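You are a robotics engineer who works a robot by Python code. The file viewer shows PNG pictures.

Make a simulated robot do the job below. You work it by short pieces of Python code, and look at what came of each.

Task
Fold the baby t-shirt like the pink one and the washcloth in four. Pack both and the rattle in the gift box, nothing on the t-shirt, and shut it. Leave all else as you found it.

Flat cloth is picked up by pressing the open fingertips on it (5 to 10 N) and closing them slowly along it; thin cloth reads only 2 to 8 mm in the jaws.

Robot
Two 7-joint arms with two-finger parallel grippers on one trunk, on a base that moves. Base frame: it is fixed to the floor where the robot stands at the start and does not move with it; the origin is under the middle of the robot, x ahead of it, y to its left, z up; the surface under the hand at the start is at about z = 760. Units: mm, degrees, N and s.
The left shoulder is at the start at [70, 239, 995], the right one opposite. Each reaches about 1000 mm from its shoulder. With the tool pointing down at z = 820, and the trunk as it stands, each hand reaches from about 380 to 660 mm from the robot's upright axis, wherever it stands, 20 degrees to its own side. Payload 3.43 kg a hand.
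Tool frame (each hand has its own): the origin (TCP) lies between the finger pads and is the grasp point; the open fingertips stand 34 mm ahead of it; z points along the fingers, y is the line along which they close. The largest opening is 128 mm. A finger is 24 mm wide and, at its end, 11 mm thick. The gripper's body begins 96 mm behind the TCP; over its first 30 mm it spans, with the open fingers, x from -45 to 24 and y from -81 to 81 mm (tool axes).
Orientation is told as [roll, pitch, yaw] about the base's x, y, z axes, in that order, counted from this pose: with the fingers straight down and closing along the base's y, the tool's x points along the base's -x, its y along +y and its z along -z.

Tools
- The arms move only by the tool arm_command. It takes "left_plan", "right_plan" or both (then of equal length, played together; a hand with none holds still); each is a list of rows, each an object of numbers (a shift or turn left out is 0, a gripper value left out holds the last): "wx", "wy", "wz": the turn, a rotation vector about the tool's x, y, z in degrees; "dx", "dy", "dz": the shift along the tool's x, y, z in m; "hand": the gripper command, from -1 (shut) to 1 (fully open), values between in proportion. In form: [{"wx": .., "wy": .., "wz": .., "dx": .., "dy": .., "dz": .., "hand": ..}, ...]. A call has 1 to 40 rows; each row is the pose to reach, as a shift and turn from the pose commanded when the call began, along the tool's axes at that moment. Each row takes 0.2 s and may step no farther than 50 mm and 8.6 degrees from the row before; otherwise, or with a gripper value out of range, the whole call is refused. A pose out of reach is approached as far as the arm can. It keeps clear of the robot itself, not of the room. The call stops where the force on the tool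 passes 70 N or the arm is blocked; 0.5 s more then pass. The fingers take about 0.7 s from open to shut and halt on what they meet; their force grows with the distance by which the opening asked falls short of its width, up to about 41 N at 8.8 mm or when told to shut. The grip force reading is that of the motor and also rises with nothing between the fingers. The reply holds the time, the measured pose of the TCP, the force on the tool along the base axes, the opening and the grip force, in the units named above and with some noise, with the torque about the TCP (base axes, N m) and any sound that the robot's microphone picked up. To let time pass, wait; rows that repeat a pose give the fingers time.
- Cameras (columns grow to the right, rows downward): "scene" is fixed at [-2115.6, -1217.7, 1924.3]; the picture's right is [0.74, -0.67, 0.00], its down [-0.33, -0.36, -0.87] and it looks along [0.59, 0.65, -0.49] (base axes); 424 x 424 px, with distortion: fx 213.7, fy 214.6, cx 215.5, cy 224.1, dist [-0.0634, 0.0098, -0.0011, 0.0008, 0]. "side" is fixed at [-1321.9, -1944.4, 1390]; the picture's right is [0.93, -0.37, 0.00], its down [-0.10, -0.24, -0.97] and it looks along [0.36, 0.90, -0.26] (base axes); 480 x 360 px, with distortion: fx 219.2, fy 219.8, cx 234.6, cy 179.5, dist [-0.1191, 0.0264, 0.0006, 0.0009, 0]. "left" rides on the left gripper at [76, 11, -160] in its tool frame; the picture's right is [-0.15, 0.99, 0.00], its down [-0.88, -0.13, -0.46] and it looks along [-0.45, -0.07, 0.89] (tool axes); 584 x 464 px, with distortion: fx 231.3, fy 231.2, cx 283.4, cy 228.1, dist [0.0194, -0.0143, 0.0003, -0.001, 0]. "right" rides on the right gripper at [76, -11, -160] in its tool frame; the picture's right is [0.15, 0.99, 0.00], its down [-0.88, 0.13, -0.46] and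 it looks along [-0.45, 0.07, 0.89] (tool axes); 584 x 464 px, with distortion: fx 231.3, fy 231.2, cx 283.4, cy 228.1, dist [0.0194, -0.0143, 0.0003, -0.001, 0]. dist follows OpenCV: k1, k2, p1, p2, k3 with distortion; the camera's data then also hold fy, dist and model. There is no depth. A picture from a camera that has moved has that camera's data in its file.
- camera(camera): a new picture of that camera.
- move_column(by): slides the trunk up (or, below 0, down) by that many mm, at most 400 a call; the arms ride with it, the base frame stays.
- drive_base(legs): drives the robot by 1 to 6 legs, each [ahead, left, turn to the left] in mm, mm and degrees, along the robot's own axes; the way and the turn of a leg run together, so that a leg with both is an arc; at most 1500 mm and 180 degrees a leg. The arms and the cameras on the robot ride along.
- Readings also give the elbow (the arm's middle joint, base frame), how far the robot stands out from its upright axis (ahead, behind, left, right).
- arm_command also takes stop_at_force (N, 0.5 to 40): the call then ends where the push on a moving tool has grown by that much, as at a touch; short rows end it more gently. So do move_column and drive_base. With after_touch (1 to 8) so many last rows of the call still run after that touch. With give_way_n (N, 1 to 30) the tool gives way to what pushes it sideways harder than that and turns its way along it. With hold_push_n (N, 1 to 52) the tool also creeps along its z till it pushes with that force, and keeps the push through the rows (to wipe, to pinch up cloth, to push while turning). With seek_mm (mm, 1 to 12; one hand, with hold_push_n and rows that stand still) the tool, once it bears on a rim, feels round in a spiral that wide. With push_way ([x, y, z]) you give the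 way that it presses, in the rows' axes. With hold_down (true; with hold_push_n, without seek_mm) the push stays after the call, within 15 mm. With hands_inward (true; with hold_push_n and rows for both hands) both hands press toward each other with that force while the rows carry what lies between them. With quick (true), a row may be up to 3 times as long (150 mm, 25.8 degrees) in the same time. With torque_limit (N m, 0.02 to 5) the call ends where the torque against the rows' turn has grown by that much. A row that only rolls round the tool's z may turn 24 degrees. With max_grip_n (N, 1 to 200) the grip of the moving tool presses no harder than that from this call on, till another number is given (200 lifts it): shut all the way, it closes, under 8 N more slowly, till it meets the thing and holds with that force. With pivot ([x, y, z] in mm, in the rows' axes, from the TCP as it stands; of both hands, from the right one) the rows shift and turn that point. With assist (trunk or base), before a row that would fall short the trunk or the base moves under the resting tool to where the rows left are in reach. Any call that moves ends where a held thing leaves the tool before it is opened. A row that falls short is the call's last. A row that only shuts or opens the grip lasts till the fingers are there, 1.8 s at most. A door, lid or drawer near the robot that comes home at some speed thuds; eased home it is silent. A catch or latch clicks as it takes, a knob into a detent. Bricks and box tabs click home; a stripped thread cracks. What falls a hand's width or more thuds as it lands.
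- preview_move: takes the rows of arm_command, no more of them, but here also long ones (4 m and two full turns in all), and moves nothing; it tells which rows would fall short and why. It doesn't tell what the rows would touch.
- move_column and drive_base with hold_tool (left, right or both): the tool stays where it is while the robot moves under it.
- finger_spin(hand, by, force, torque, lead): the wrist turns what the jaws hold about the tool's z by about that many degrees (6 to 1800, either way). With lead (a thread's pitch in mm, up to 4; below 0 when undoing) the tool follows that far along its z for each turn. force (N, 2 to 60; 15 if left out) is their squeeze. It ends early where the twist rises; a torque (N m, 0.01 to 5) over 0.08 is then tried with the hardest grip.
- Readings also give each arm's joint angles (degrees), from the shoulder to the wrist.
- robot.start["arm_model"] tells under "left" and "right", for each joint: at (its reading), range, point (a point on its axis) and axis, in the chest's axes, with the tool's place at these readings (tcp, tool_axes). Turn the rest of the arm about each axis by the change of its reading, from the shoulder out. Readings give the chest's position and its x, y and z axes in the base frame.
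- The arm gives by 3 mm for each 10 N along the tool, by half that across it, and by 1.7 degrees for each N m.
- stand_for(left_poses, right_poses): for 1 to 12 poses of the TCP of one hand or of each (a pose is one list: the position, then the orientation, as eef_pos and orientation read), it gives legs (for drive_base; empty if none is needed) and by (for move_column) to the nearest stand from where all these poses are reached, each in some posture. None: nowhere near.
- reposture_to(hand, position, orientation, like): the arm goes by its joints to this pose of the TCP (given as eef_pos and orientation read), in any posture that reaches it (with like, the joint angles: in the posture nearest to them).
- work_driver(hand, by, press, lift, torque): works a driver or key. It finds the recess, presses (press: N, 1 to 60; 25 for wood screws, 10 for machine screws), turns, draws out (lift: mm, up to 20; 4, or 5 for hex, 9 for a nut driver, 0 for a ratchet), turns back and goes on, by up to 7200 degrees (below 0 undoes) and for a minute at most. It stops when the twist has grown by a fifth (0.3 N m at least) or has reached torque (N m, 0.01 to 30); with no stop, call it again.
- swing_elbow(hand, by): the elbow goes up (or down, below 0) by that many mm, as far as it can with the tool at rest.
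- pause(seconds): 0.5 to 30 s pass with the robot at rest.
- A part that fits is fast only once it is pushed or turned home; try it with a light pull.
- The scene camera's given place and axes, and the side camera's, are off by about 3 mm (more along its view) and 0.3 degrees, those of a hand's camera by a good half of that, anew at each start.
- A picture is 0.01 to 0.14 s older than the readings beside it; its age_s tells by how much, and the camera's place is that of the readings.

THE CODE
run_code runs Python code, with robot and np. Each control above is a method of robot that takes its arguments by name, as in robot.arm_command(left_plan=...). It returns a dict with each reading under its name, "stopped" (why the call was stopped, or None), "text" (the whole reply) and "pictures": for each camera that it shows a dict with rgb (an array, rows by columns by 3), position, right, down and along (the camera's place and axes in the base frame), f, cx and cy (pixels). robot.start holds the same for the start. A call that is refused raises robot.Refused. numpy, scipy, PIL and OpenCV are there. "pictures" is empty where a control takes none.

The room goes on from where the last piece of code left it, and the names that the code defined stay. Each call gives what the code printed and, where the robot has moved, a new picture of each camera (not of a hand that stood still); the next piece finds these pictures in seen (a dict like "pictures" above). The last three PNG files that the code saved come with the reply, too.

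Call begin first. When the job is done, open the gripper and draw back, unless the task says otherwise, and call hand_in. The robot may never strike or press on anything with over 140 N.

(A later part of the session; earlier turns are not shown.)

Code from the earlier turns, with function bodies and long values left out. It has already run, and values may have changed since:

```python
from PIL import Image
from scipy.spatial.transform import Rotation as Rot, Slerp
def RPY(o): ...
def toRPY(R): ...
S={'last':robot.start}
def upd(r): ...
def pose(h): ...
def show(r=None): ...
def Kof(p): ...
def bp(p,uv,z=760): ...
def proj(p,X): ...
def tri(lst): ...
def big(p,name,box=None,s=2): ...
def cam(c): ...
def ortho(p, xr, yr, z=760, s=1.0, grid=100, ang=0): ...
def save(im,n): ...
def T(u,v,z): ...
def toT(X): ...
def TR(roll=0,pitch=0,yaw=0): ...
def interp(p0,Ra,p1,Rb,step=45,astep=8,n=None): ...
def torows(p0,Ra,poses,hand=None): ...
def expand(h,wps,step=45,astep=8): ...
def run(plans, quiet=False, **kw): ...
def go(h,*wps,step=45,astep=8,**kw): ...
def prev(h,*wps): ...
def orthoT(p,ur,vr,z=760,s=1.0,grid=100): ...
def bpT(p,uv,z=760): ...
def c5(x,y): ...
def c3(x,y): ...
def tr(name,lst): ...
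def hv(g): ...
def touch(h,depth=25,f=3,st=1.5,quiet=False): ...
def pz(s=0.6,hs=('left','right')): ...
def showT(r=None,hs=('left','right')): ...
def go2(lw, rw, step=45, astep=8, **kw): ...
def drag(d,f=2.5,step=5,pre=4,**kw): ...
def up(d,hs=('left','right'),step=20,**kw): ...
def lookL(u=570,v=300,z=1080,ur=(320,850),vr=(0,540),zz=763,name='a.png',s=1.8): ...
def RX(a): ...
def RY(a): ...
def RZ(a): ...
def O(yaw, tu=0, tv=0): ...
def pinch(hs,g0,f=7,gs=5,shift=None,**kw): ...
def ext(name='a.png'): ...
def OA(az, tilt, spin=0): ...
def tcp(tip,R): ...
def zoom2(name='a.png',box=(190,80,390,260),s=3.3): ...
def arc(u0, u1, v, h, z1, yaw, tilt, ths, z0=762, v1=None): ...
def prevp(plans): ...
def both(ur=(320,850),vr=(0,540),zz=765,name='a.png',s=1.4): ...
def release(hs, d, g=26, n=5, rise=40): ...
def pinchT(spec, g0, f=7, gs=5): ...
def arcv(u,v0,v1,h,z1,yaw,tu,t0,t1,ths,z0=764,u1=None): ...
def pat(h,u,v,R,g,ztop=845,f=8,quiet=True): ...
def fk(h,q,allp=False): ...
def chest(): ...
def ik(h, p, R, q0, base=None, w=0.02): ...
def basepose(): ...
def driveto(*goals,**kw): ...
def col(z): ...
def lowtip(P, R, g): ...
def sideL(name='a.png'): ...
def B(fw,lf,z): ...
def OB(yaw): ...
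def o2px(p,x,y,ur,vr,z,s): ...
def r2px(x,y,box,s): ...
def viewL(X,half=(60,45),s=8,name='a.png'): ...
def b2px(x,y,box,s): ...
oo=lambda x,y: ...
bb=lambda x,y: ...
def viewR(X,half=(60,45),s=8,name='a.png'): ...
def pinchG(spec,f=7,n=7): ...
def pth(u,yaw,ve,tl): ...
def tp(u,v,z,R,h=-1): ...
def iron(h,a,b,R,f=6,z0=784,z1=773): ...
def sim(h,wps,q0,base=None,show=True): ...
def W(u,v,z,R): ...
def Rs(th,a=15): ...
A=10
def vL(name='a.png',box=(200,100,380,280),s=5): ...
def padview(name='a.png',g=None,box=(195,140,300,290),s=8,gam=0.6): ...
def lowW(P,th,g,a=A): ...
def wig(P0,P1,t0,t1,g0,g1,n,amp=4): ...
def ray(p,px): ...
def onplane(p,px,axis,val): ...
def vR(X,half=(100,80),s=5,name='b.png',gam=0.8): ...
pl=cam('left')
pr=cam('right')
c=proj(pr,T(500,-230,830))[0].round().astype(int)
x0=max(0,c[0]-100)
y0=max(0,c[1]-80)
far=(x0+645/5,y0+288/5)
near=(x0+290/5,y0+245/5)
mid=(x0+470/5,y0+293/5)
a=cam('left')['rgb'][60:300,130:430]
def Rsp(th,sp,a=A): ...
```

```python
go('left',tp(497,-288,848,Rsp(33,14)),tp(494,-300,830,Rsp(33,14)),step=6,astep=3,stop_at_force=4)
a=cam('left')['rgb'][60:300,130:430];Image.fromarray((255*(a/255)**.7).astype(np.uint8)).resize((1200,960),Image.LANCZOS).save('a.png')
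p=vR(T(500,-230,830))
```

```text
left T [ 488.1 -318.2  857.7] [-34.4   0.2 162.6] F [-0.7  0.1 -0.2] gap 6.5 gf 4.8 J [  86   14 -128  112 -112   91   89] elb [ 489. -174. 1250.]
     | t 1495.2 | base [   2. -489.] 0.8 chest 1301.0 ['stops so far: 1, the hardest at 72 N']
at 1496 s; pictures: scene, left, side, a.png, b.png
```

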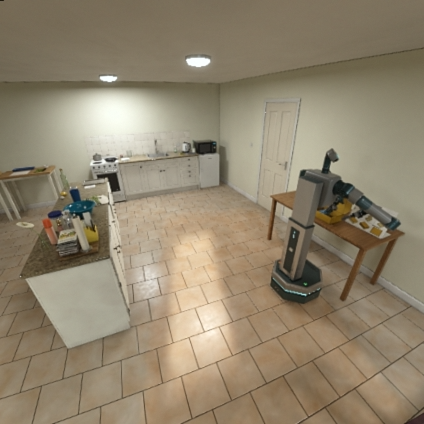

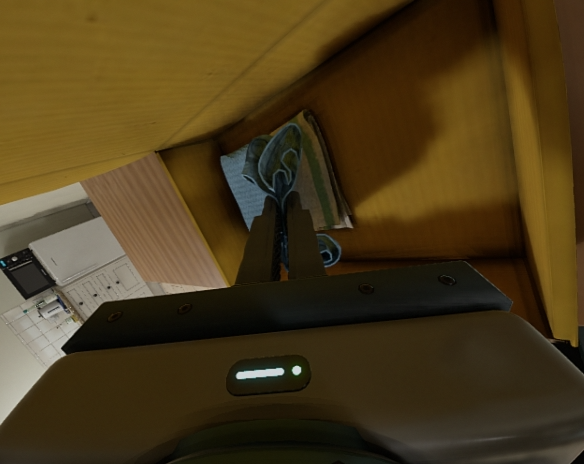

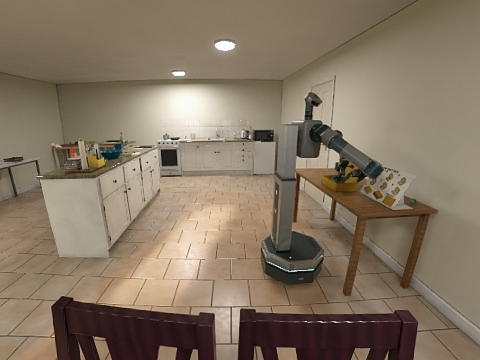

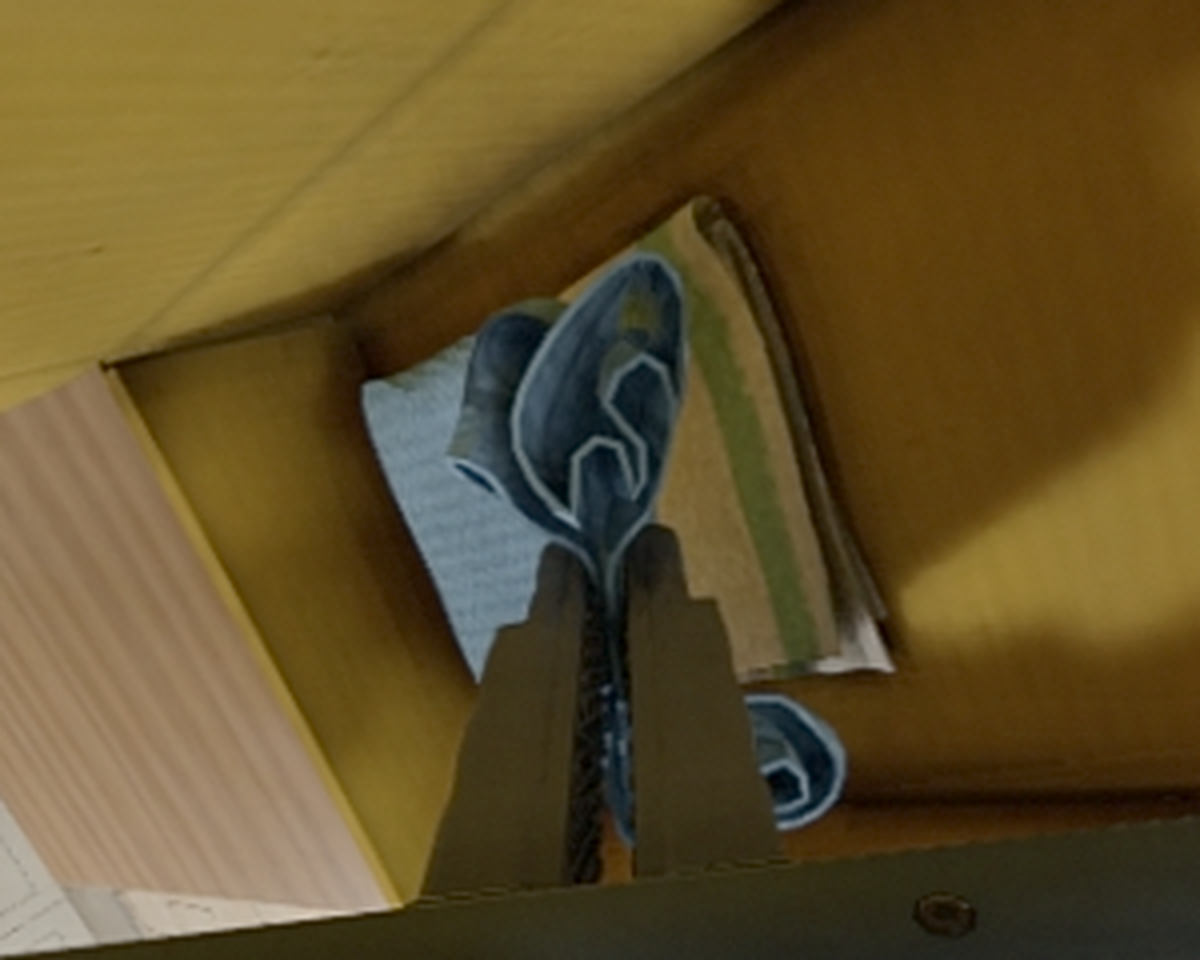

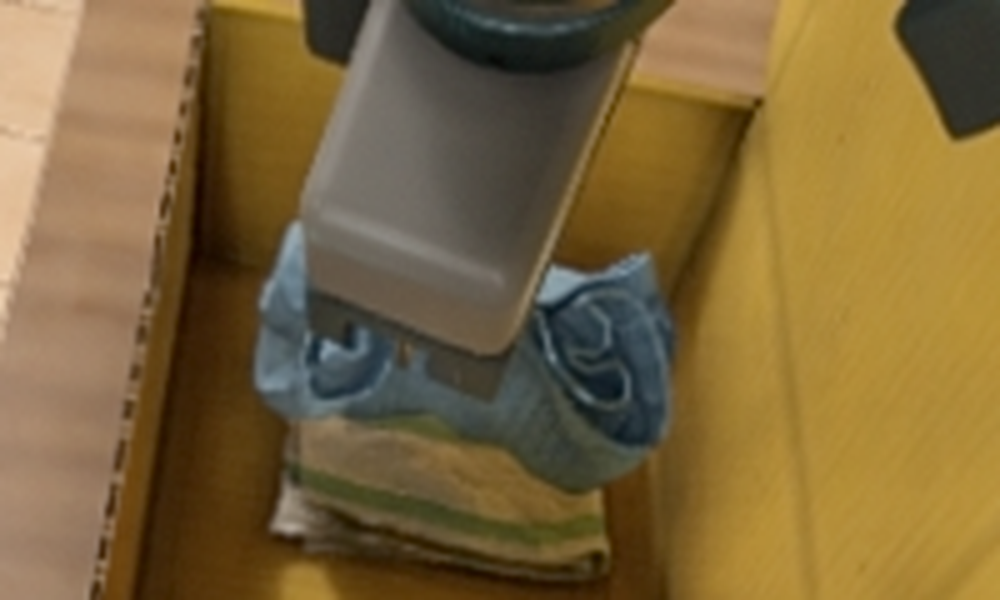

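```python
go('left',tp(498,-311,811,Rsp(32,10)),tp(501,-318,793,Rsp(31,5)),step=5,astep=3,stop_at_force=4)
a=cam('left')['rgb'][60:300,130:430];Image.fromarray((255*(a/255)**.7).astype(np.uint8)).resize((1200,960),Image.LANCZOS).save('a.png')
save((255*(orthoT(cam('left'),(380,610),(-470,-160),z=785,s=3,grid=50)/255)**.7).astype(np.uint8),'b.png')
```

```text
left T [ 495.5 -335.3  822.6] [-31.9   6.2 170.6] F [-0.1 -0.   0.5] gap 6.5 gf 5.6 J [  81   12 -127  107 -116   89   97] elb [ 484. -182. 1220.]
     | t 1498.0 | base [   2. -489.] 0.8 chest 1303.1 ['stops so far: 1, the hardest at 72 N']
at 1498 s; pictures: scene, left, side, a.png, b.png
```

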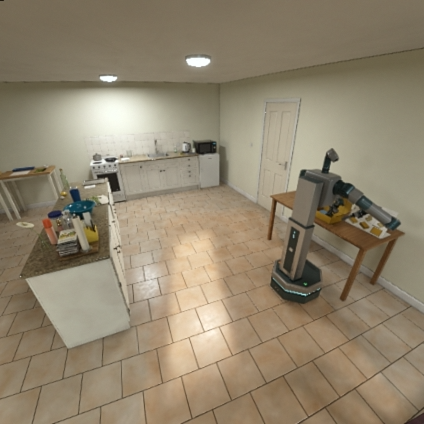

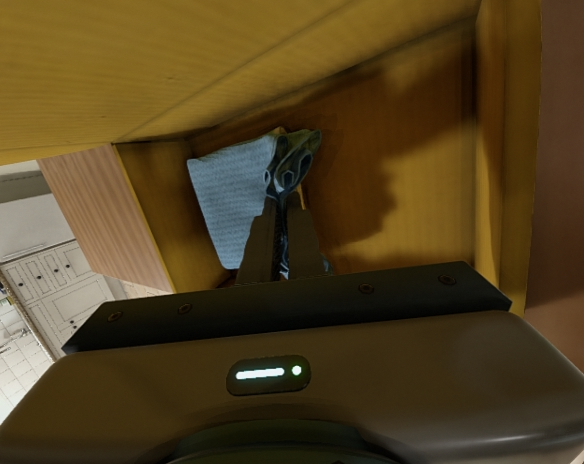

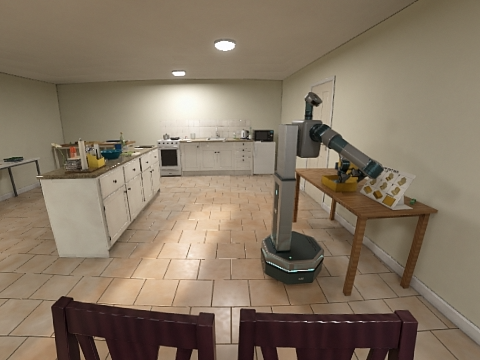

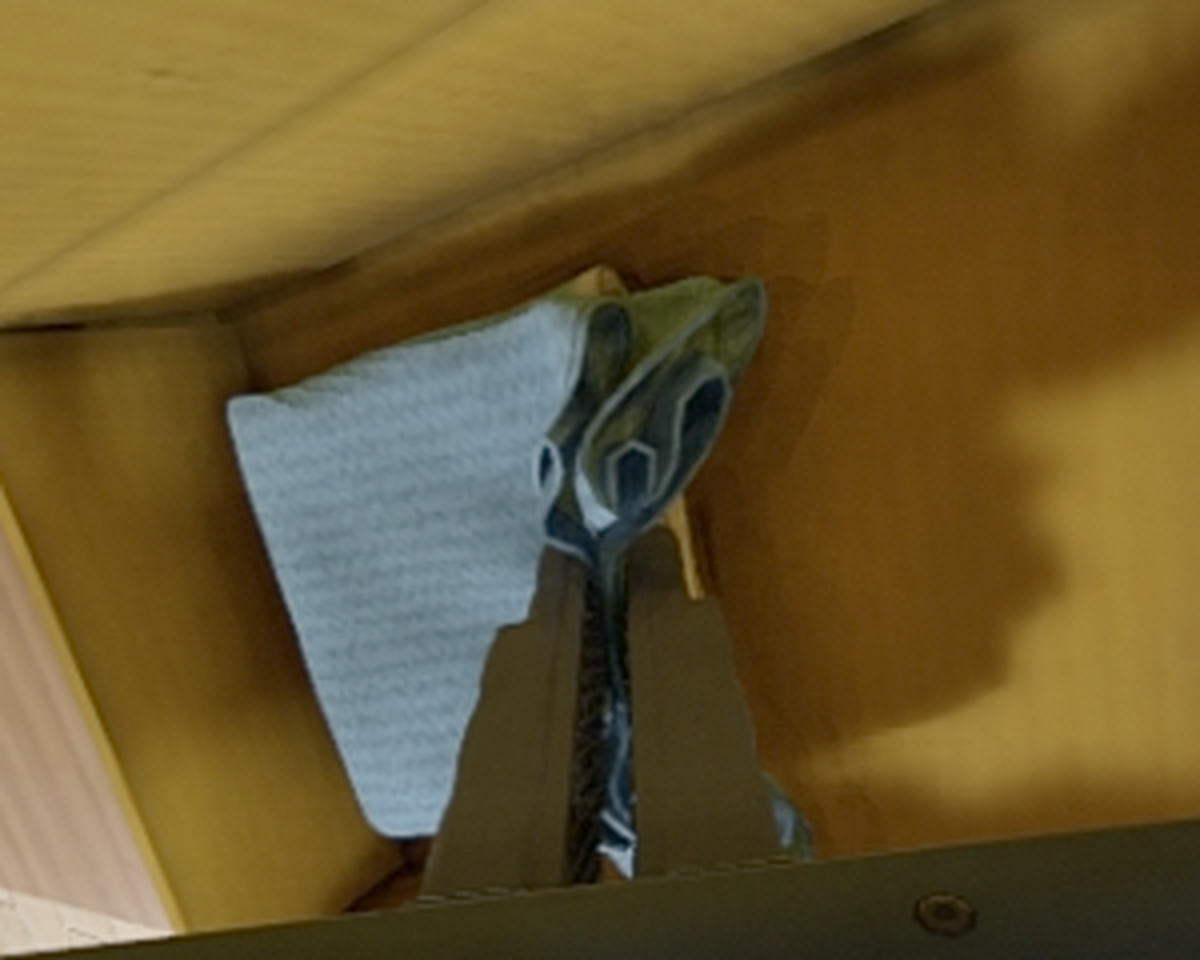

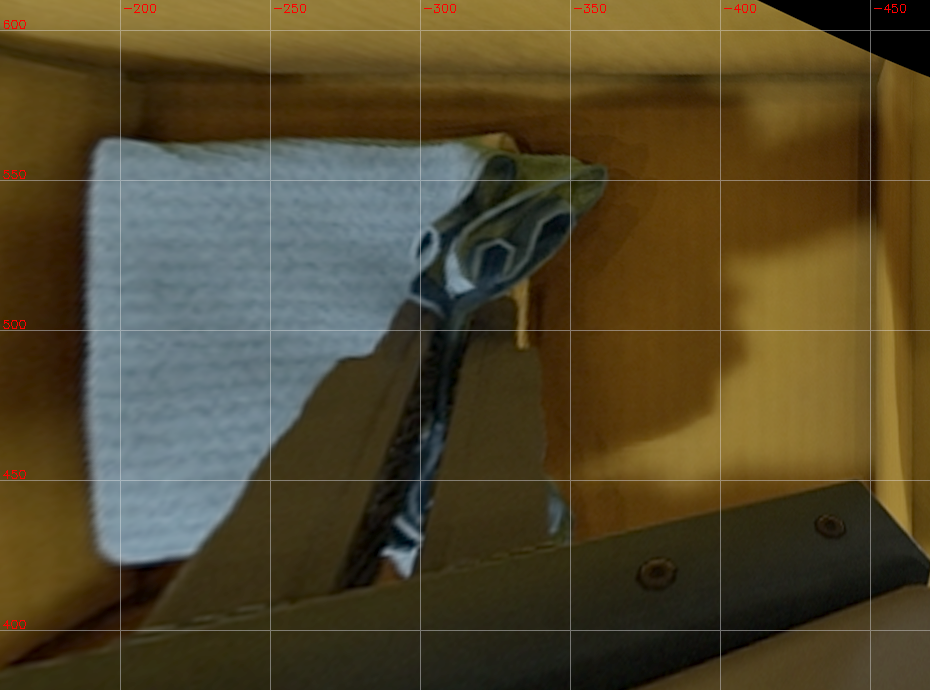

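```python
p,R=pose('left');y=-R[:,1]*np.sign(R[2,1])   # toward the lower finger
rows=[(p+y*(x-6.5)*0.35,R,hv(x)) for x in (14,21,28,35)]
p1=rows[-1][0]
rows+=[(p1+T(0,-3.5*i,4.5*i),R,hv(35)) for i in range(1,8)]+[(p1+T(0,-26,55),R,hv(35))]
run({'left':rows},stop_at_force=6)
go('left',tp(480,-340,900,Rs(15,A),hv(35)),tp(460,-310,960,Rs(0,A),hv(35)),quiet=True)
go('left',(T(440,-300,1010),O(90),hv(35)),(T(470,-290,990),O(0),1),(T(505,-290,960),O(0),1),quiet=True)
p=cam('left');save((255*(orthoT(p,(370,620),(-480,-150),z=788,s=3,grid=50)/255)**.75).astype(np.uint8),'a.png')
p=vR(T(500,-250,800))
```

```text
left T [ 493.9 -370.4  871.7] [-31.9   6.1 170.6] F [-0.4 -0.2 -0.1] gap 35.3 gf 0.1 J [  85   10 -123  109 -110   93   98] elb [ 493. -198. 1248.]
     | t 1501.9 | base [   2. -489.] 0.8 chest 1303.1 ['stops so far: 1, the hardest at 72 N']
at 1511 s; pictures: scene, left, side, a.png, b.png
```

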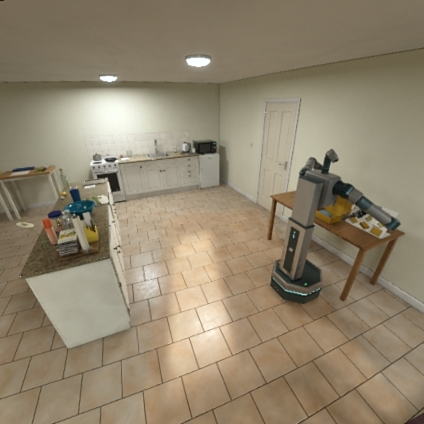

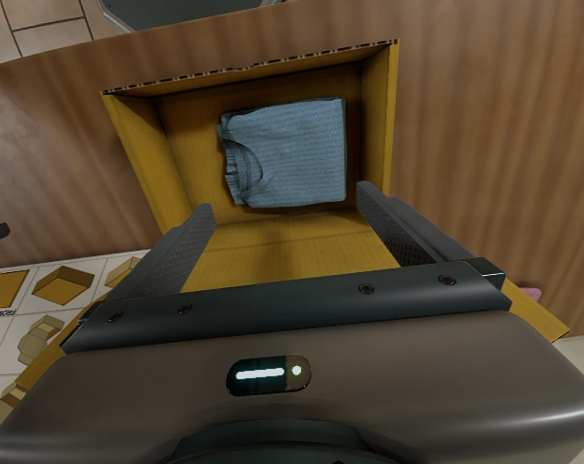

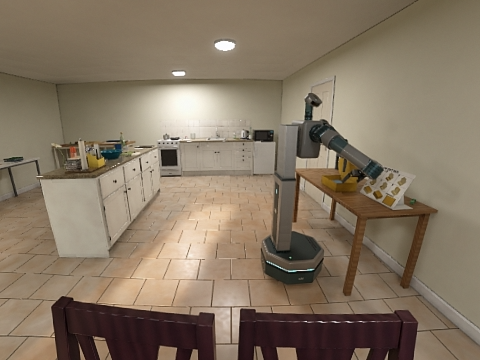

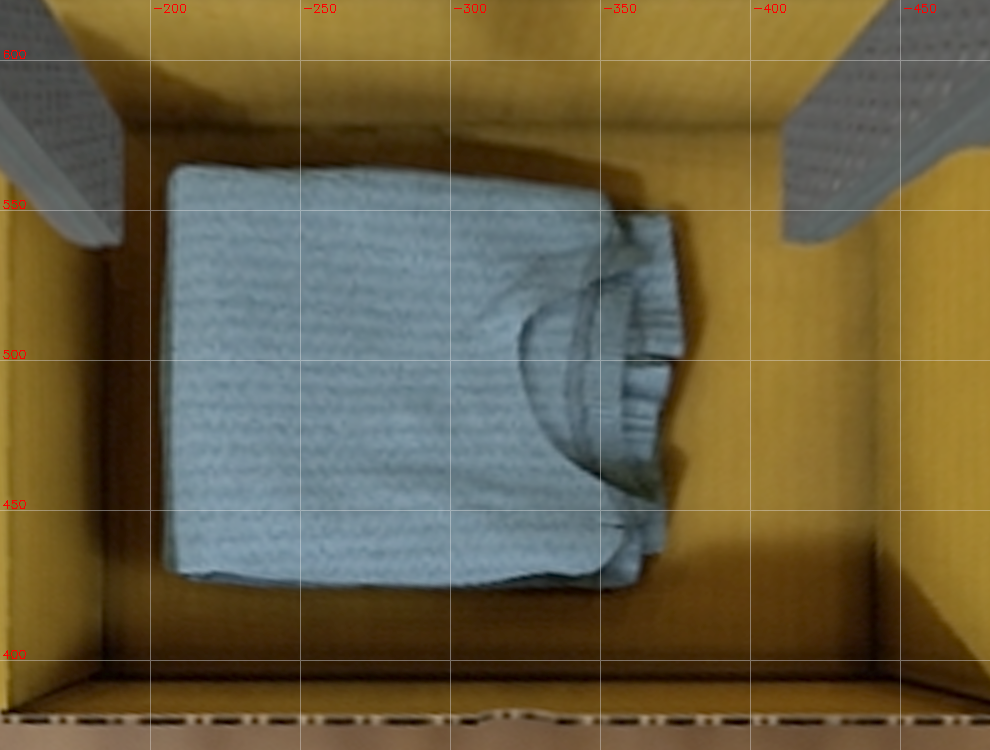

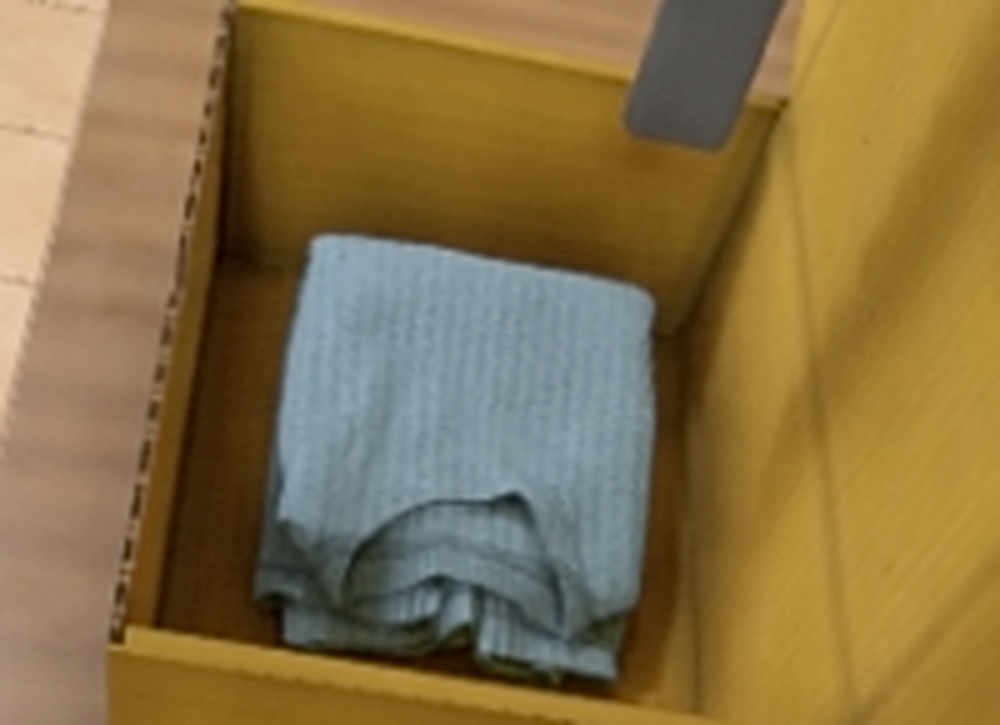

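```python
p=cam('left')
for n,px in [('front right',(102,91)),('front left',(399,39))]: print(n,np.round(bpT(p,[px],842)[0],1))
go('left',(T(460,-275,920),O(0,8),1),(T(428,-270,875),O(0,16),1),step=15,stop_at_force=5)
p=cam('left');a=np.mean([p['rgb'].astype(float)]+[cam('left')['rgb'].astype(float) for _ in range(2)],0)
c=proj(p,T(430,-275,770))[0].round().astype(int);print(c)
a=a[c[1]-50:c[1]+40,c[0]-105:c[0]+105]
Image.fromarray((255*(a/255)**.55).astype(np.uint8)).rotate(180).resize((a.shape[1]*6,a.shape[0]*6),Image.LANCZOS).save('a.png')
```

```text
front right [ 387.6 -463.2  842. ]
front left [ 388.2 -164.7  842. ]
left T [ 427.3 -271.2  874.6] [ -0.4 -15.9  -0.1] F [ 0.2 -0.4  0.2] gap 128.0 gf 0.1 J [  81   46 -122  137 -141   72  -76] elb [ 380.   42. 1237.]
     | t 1516.3 | base [   2. -489.] 0.8 chest 1302.5 ['stops so far: 1, the hardest at 72 N']
[278 160]
at 1516 s; pictures: scene, left, side, a.png
```

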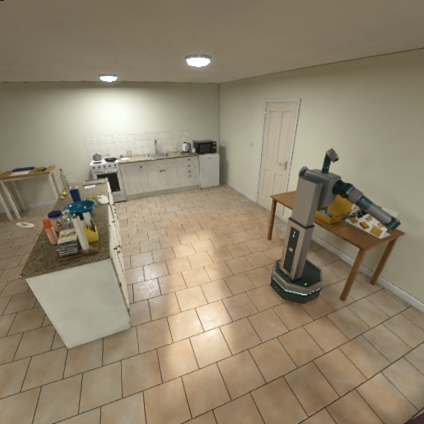

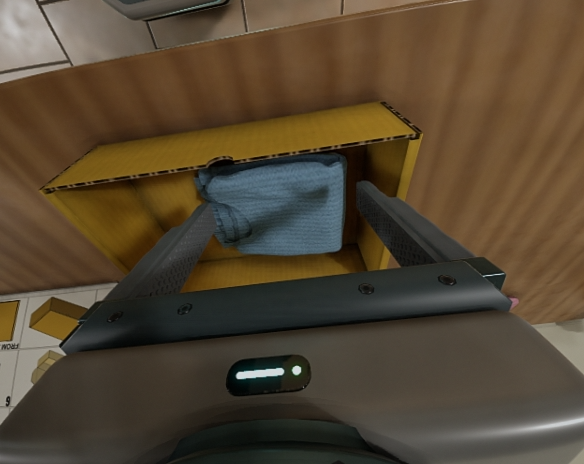

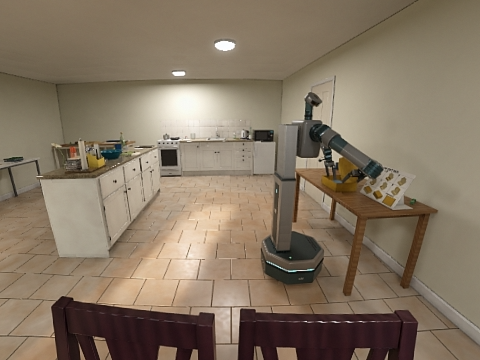

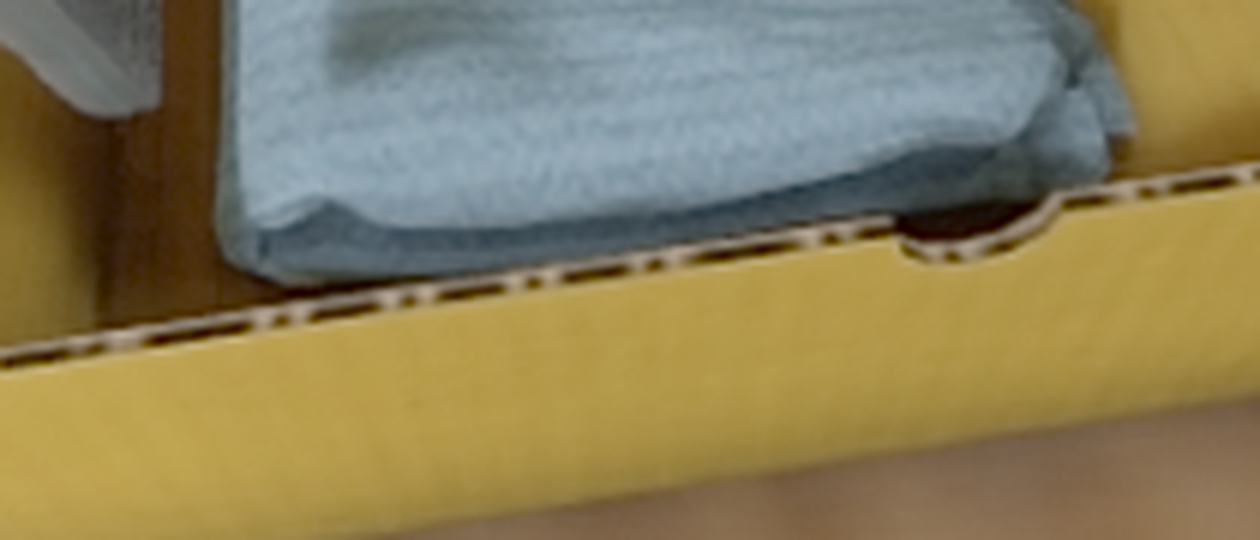

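```python
go('left',(T(440,-275,950),O(0,5),1),(T(420,-260,1020),O(45),1),quiet=True)
go('right',(T(410,-720,980),O(-90,0,20),1),(T(400,-830,1020),O(-60),1),quiet=True)
driveto((0,-900,0))
go('right',(T(380,-1300,1020),O(-20,0,-25),1))
Image.fromarray(cam('scene')['rgb']).resize((1060,1060),Image.BICUBIC).save('a.png')
Image.fromarray(cam('side')['rgb']).resize((1200,900),Image.BICUBIC).save('b.png')
```

```text
left T [ 417.8 -674.8 1020.6] [-0.2  0.  44.5] F [-0.   0.1  0.9] gap 128.0 gf 0.1 J [ 100   51 -111  137  -96   76  -49] elb [ 359. -349. 1341.]
right T [  391.7 -1244.9  1020.6] [ -0.    0.2 -60.5] F [ 0.  -0.7 -0.8] gap 128.2 gf 0.1 J [ 63  71 -68 139 -98  94 -54] elb [  219. -1537.  1238.]
     | t 1523.8 | base [  -1. -902.] 0.0 chest 1301.8 ['stops so far: 1, the hardest at 72 N']
right T [  378.9 -1298.6  1019.9] [-23.6  -8.3 -18.3] F [0.2 0.1 0. ] gap 128.2 gf 0.0 J [  76   66  -88  142 -108  112  -85] elb [  266. -1519.  1252.]
     | t 1525.7 | base [  -1. -902.] 0.0 chest 1300.1 ['stops so far: 1, the hardest at 72 N']
at 1526 s; pictures: scene, right, left, side, a.png, b.png
```

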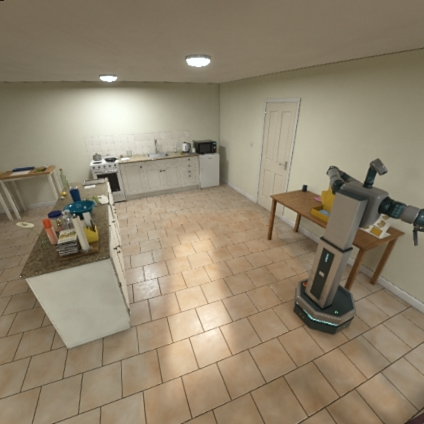

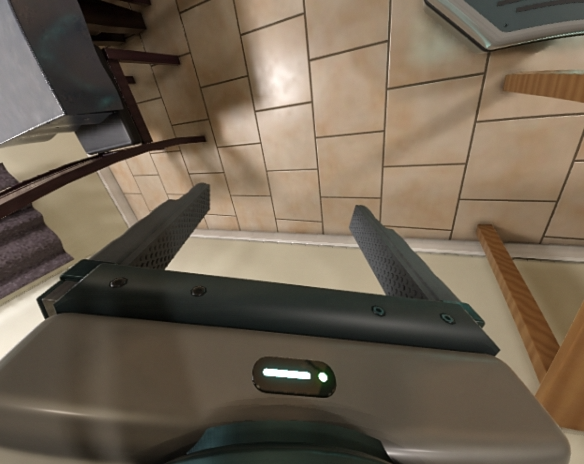

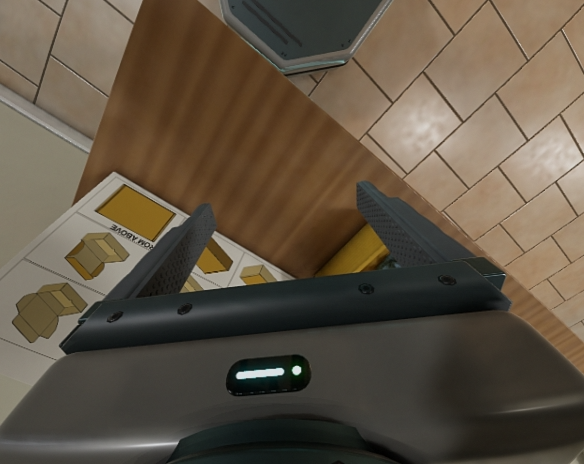

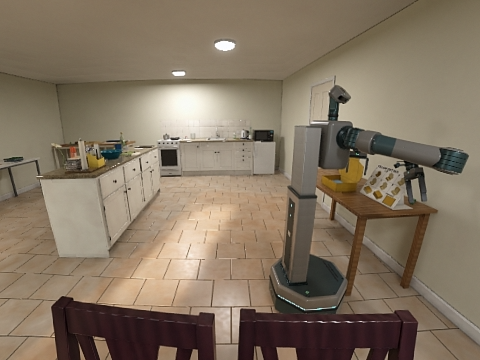

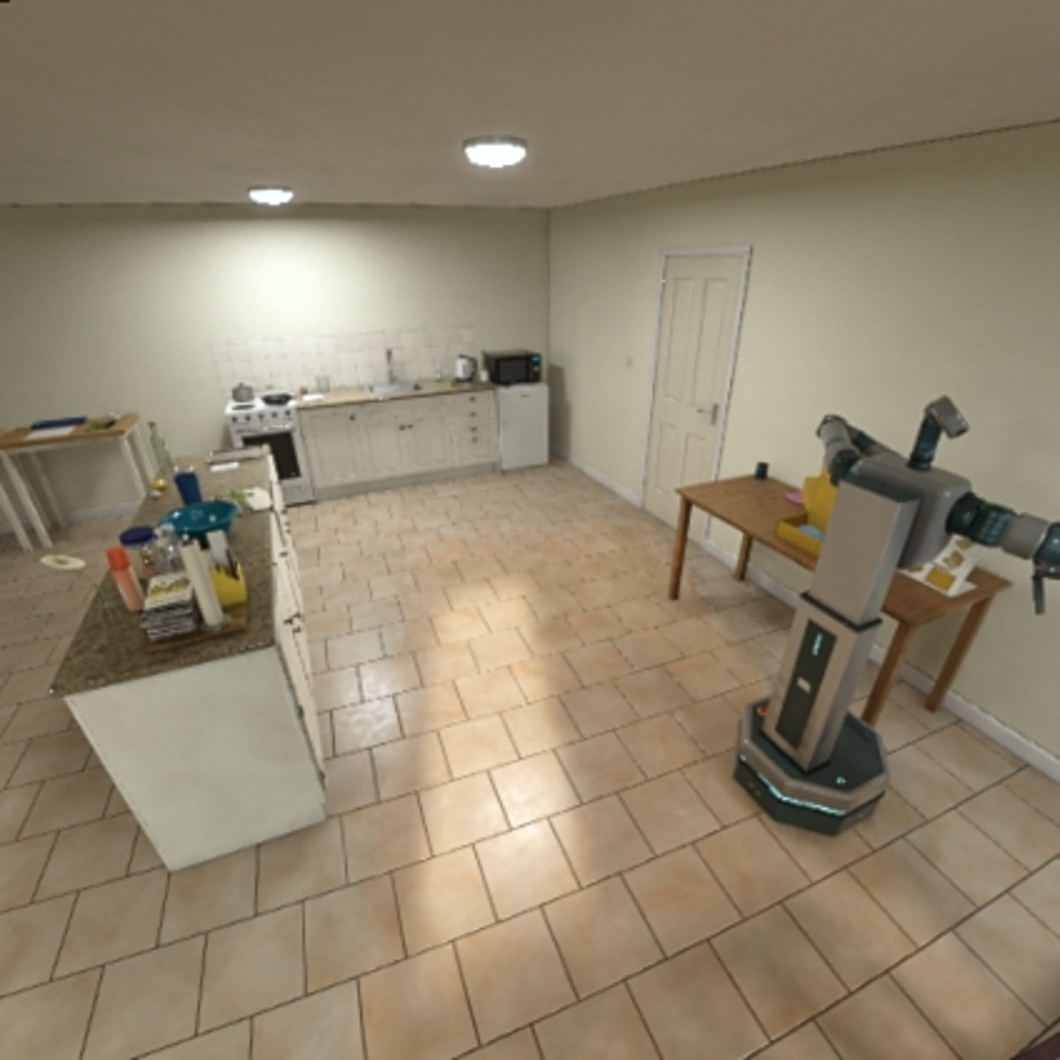

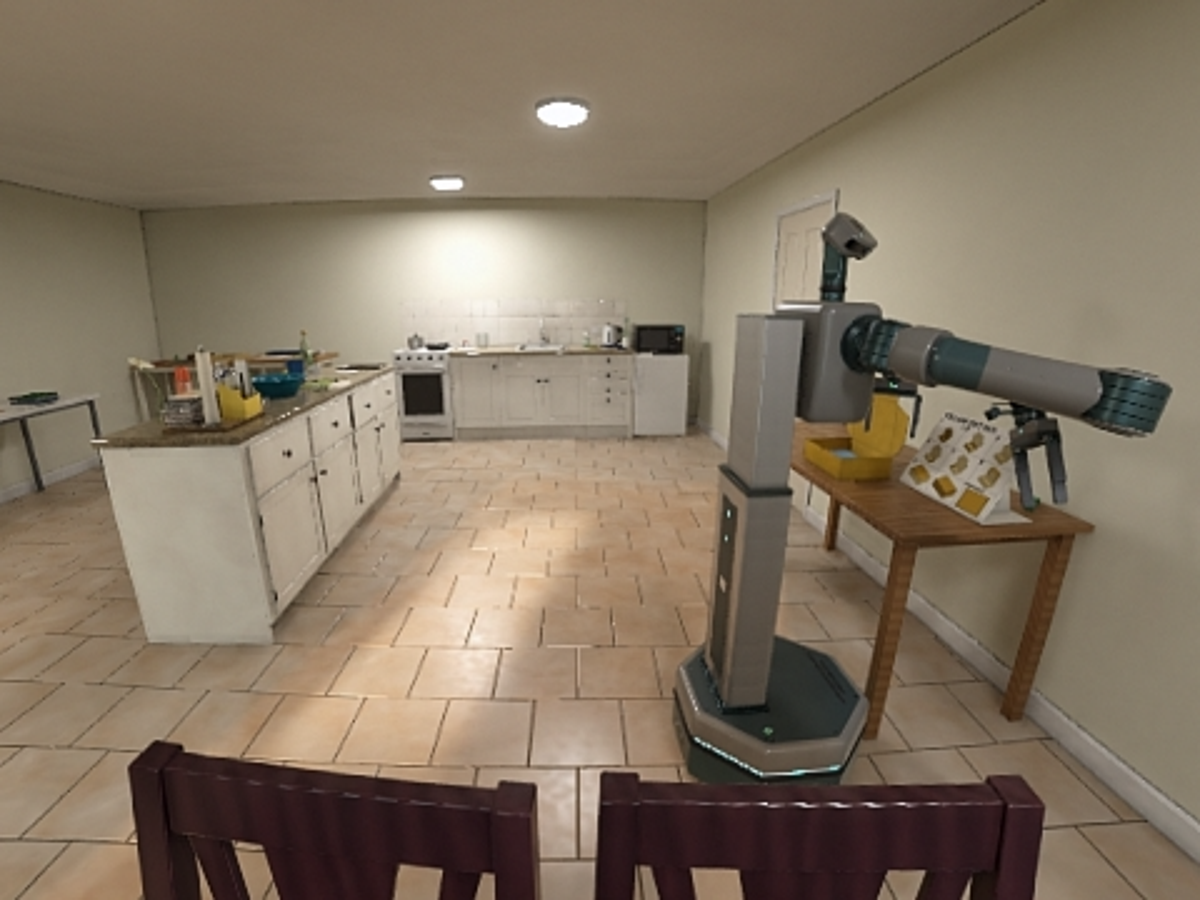

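```python
p=cam('right')
for n,px in [('chair leg',(205,140)),('chair leg2',(180,60)),('leg3',(145,24)),('table leg front',(507,85)),('table leg back',(485,228)),('skirt',(300,233)),('skirt2',(215,230))]: print(n,np.round(bpT(p,[px],0)[0]))
s=cam('side')
for n,px in [('chairL top left',(60,300)),('chairL top right',(207,316)),('chairR top left',(247,312)),('chairR top right',(405,313))]:
    print(n,[np.round(bpT(s,[px],z)[0]) for z in (900,1000,1080)])
print([l for l in S['last']['text'].split('\n') if 'stands out' in l])
Image.fromarray(p['rgb'][:260,:300]).resize((1200,1040),Image.BICUBIC).save('a.png')
```

```text
chair leg [  369. -2312.     0.]
chair leg2 [  -35. -2297.     0.]
leg3 [ -234. -2451.     0.]
table leg front [ 381. -915.    0.]
table leg back [ 939. -896.    0.]
skirt [ 1006. -1796.     0.]
skirt2 [ 1012. -2515.     0.]
chairL top left [array([-1152., -1751.,   900.]), array([-1055., -1853.,  1000.]), array([ -977., -1935.,  1080.])]
chairL top right [array([ -716., -1810.,   900.]), array([ -707., -1900.,  1000.]), array([ -701., -1972.,  1080.])]
chairR top left [array([ -609., -1804.,   900.]), array([ -622., -1896.,  1000.]), array([ -633., -1969.,  1080.])]
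chairR top right [array([ -181., -1866.,   900.]), array([ -282., -1945.,  1000.]), array([ -363., -2008.,  1080.])]
['stands out: [487.0, 299.0, 631.0, 684.0]']
at 1526 s; pictures: a.png
```

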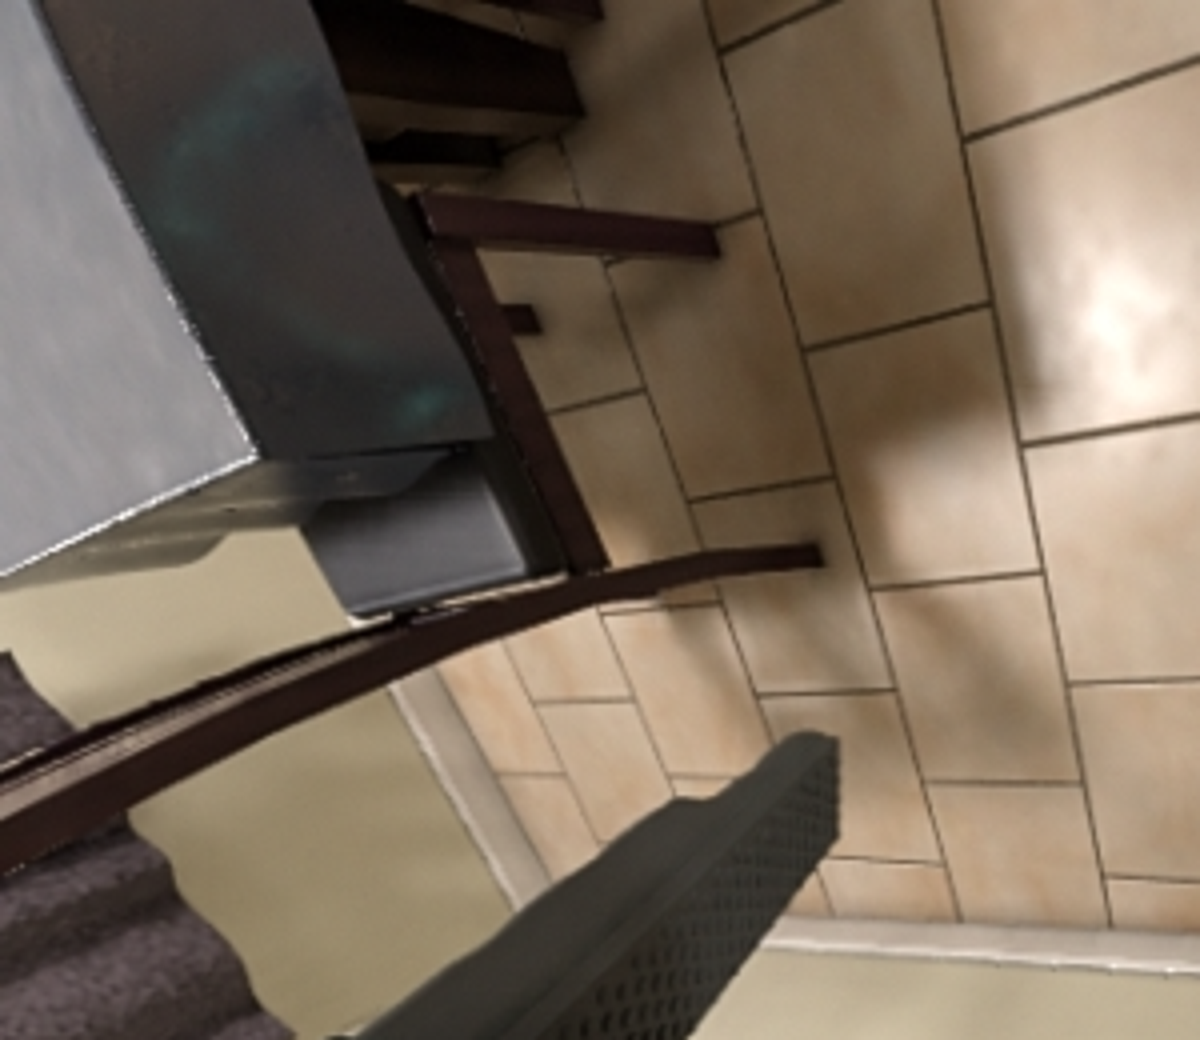

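```python
go('right',(T(410,-1130,1020),O(-60),1),quiet=True)
go('left',(T(410,-690,1020),O(80),1),quiet=True)
driveto((0,-1280,0),(350,-1280,0))
print([l for l in S['last']['text'].split('\n') if 'stands out' in l])
go('left',(T(830,-1040,1000),O(90,0,-10),1))
```

```text
left T [  760.6 -1071.1  1019.7] [ 0.1  0.  79.5] F [-0.7  0.2 -0.3] gap 128.0 gf 0.0 J [  99   49 -109  139  -96   77  -10] elb [ 722. -740. 1339.]
right T [  757.3 -1512.5  1020. ] [ -0.1   0.  -60.3] F [-0.3  0.1 -0.6] gap 128.2 gf 0.1 J [ 79  53 -85 138 -98  92 -35] elb [  687. -1845.  1252.]
     | t 1534.7 | base [  348. -1280.] -0.9 chest 1300.3 ['stops so far: 1, the hardest at 72 N']
['stands out: [494.0, 299.0, 619.0, 633.0]']
left T [  828.7 -1040.6  1000.8] [ 0.   9.9 90.1] F [ 0.2  0.6 -0.2] gap 128.0 gf 0.0 J [  94   57 -107  126  -93   68  -21] elb [ 680. -701. 1309.]
     | t 1535.7 | base [  348. -1280.] -0.9 chest 1300.0 ['stops so far: 1, the hardest at 72 N']
at 1536 s; pictures: scene, right, left, side
```

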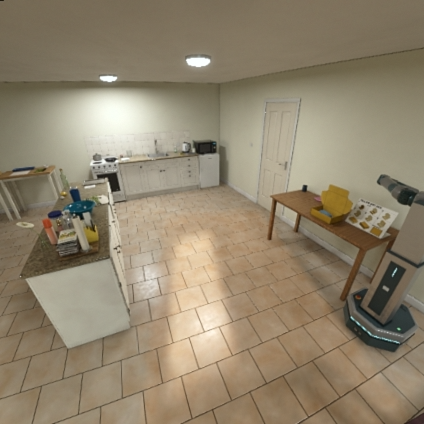

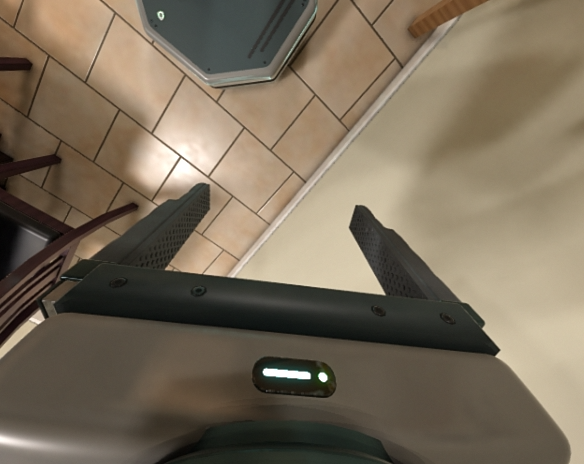

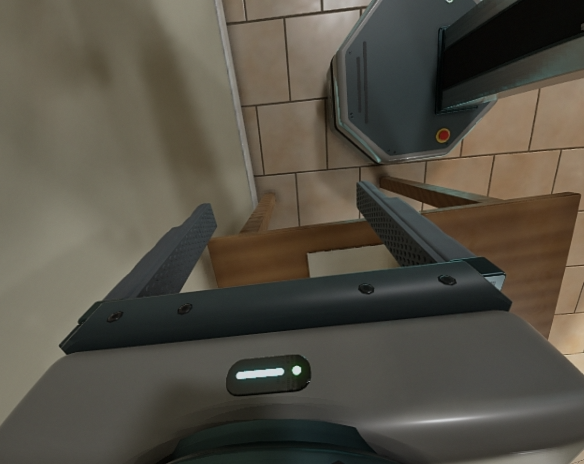

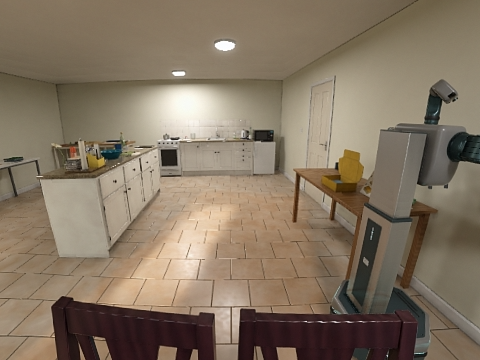

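```python
go('left',(T(860,-1010,930),O(90,0,50),1))
pA=cam('left')
Image.fromarray(pA['rgb'][:260,100:470]).resize((1110,780),Image.BICUBIC).save('a.png')
```

```text
left T [  859.5 -1010.    930.7] [ -0.2 -50.   90.1] F [ 0.9 -0.1  0.5] gap 128.0 gf 0.0 J [  90   21 -126  107 -102  105    1] elb [ 827. -915. 1279.]
     | t 1537.9 | base [  348. -1280.] -0.9 chest 1304.2 ['stops so far: 1, the hardest at 72 N']
at 1538 s; pictures: scene, left, side, a.png
```

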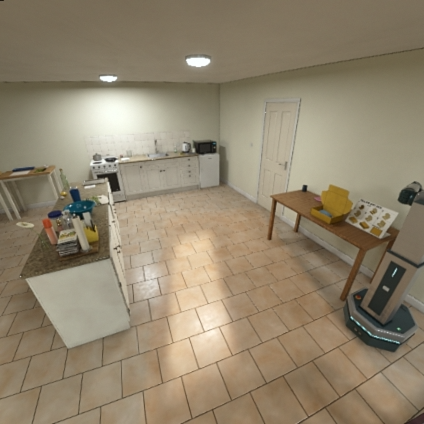

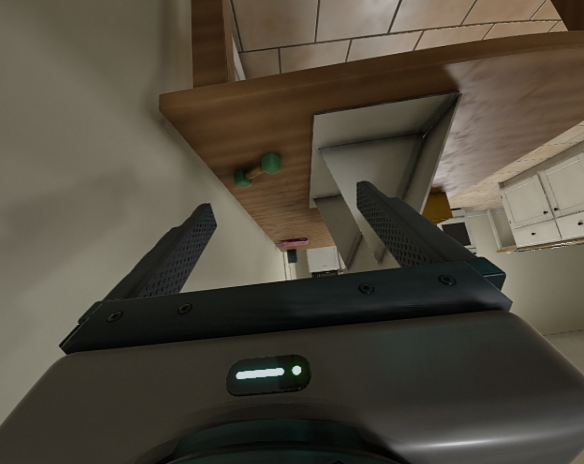

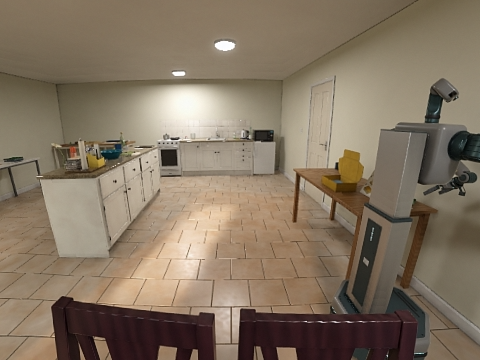

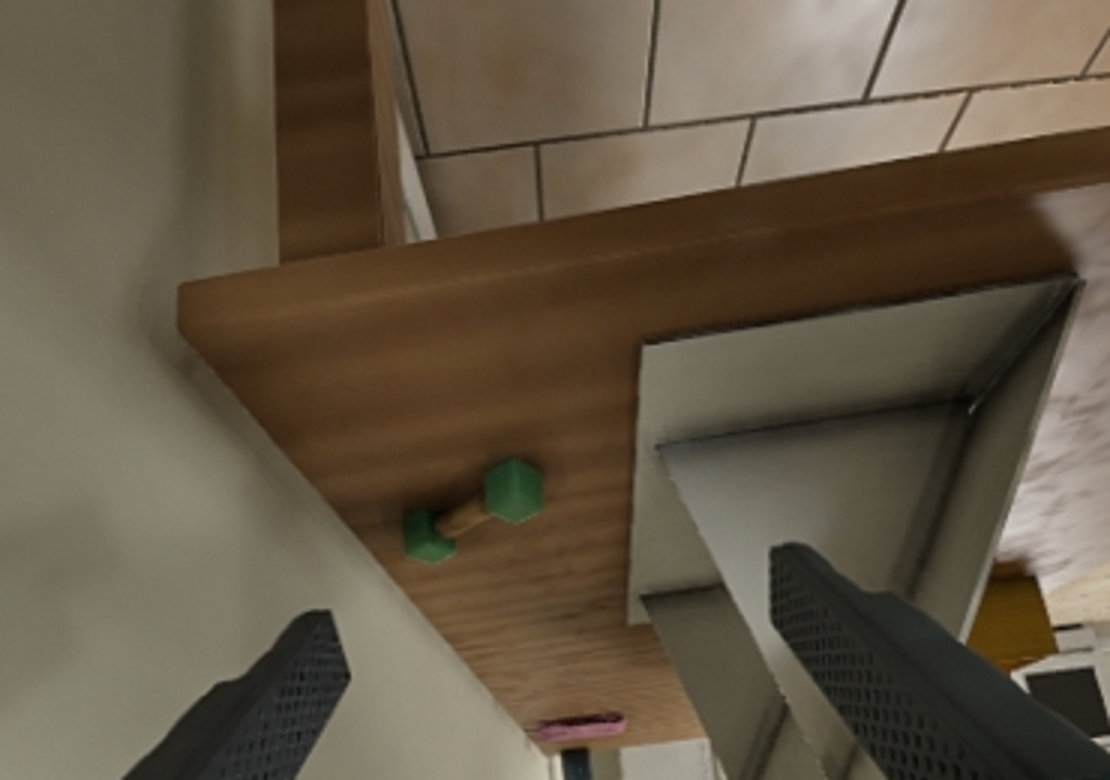

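```python
for n,px in [('head1',(271.3,163.5)),('head2',(243,178.5))]: print(n,np.round(bpT(pA,[px],774)[0]))
for n,px in [('sign base back right',(313.5,114.5)),('sign base front right',(460,93)),('back left',(309,207)),('table corner',(159.5,108))]: print(n,np.round(bpT(pA,[px],761)[0]))
go('left',(T(880,-900,960),O(90,0,25),1),stop_at_force=5)
pB=cam('left')
save(orthoT(pB,(760,1020),(-950,-620),z=774,s=3,grid=20),'a.png')
```

```text
head1 [ 882. -817.  774.]
head2 [ 944. -776.  774.]
sign base back right [ 810. -907.  761.]
sign base front right [ 617. -903.  761.]
back left [ 810. -498.  761.]
table corner [ 994. -960.  761.]
left T [ 880.2 -898.8  959.4] [  0.  -24.8  89.9] F [ 0.3  0.9 -0.1] gap 128.0 gf 0.0 J [  98   49 -122  114 -107   87  -22] elb [ 720. -740. 1328.]
     | t 1543.0 | base [  348. -1280.] -0.9 chest 1305.9 ['stops so far: 1, the hardest at 72 N']
at 1543 s; pictures: scene, left, side, a.png
```

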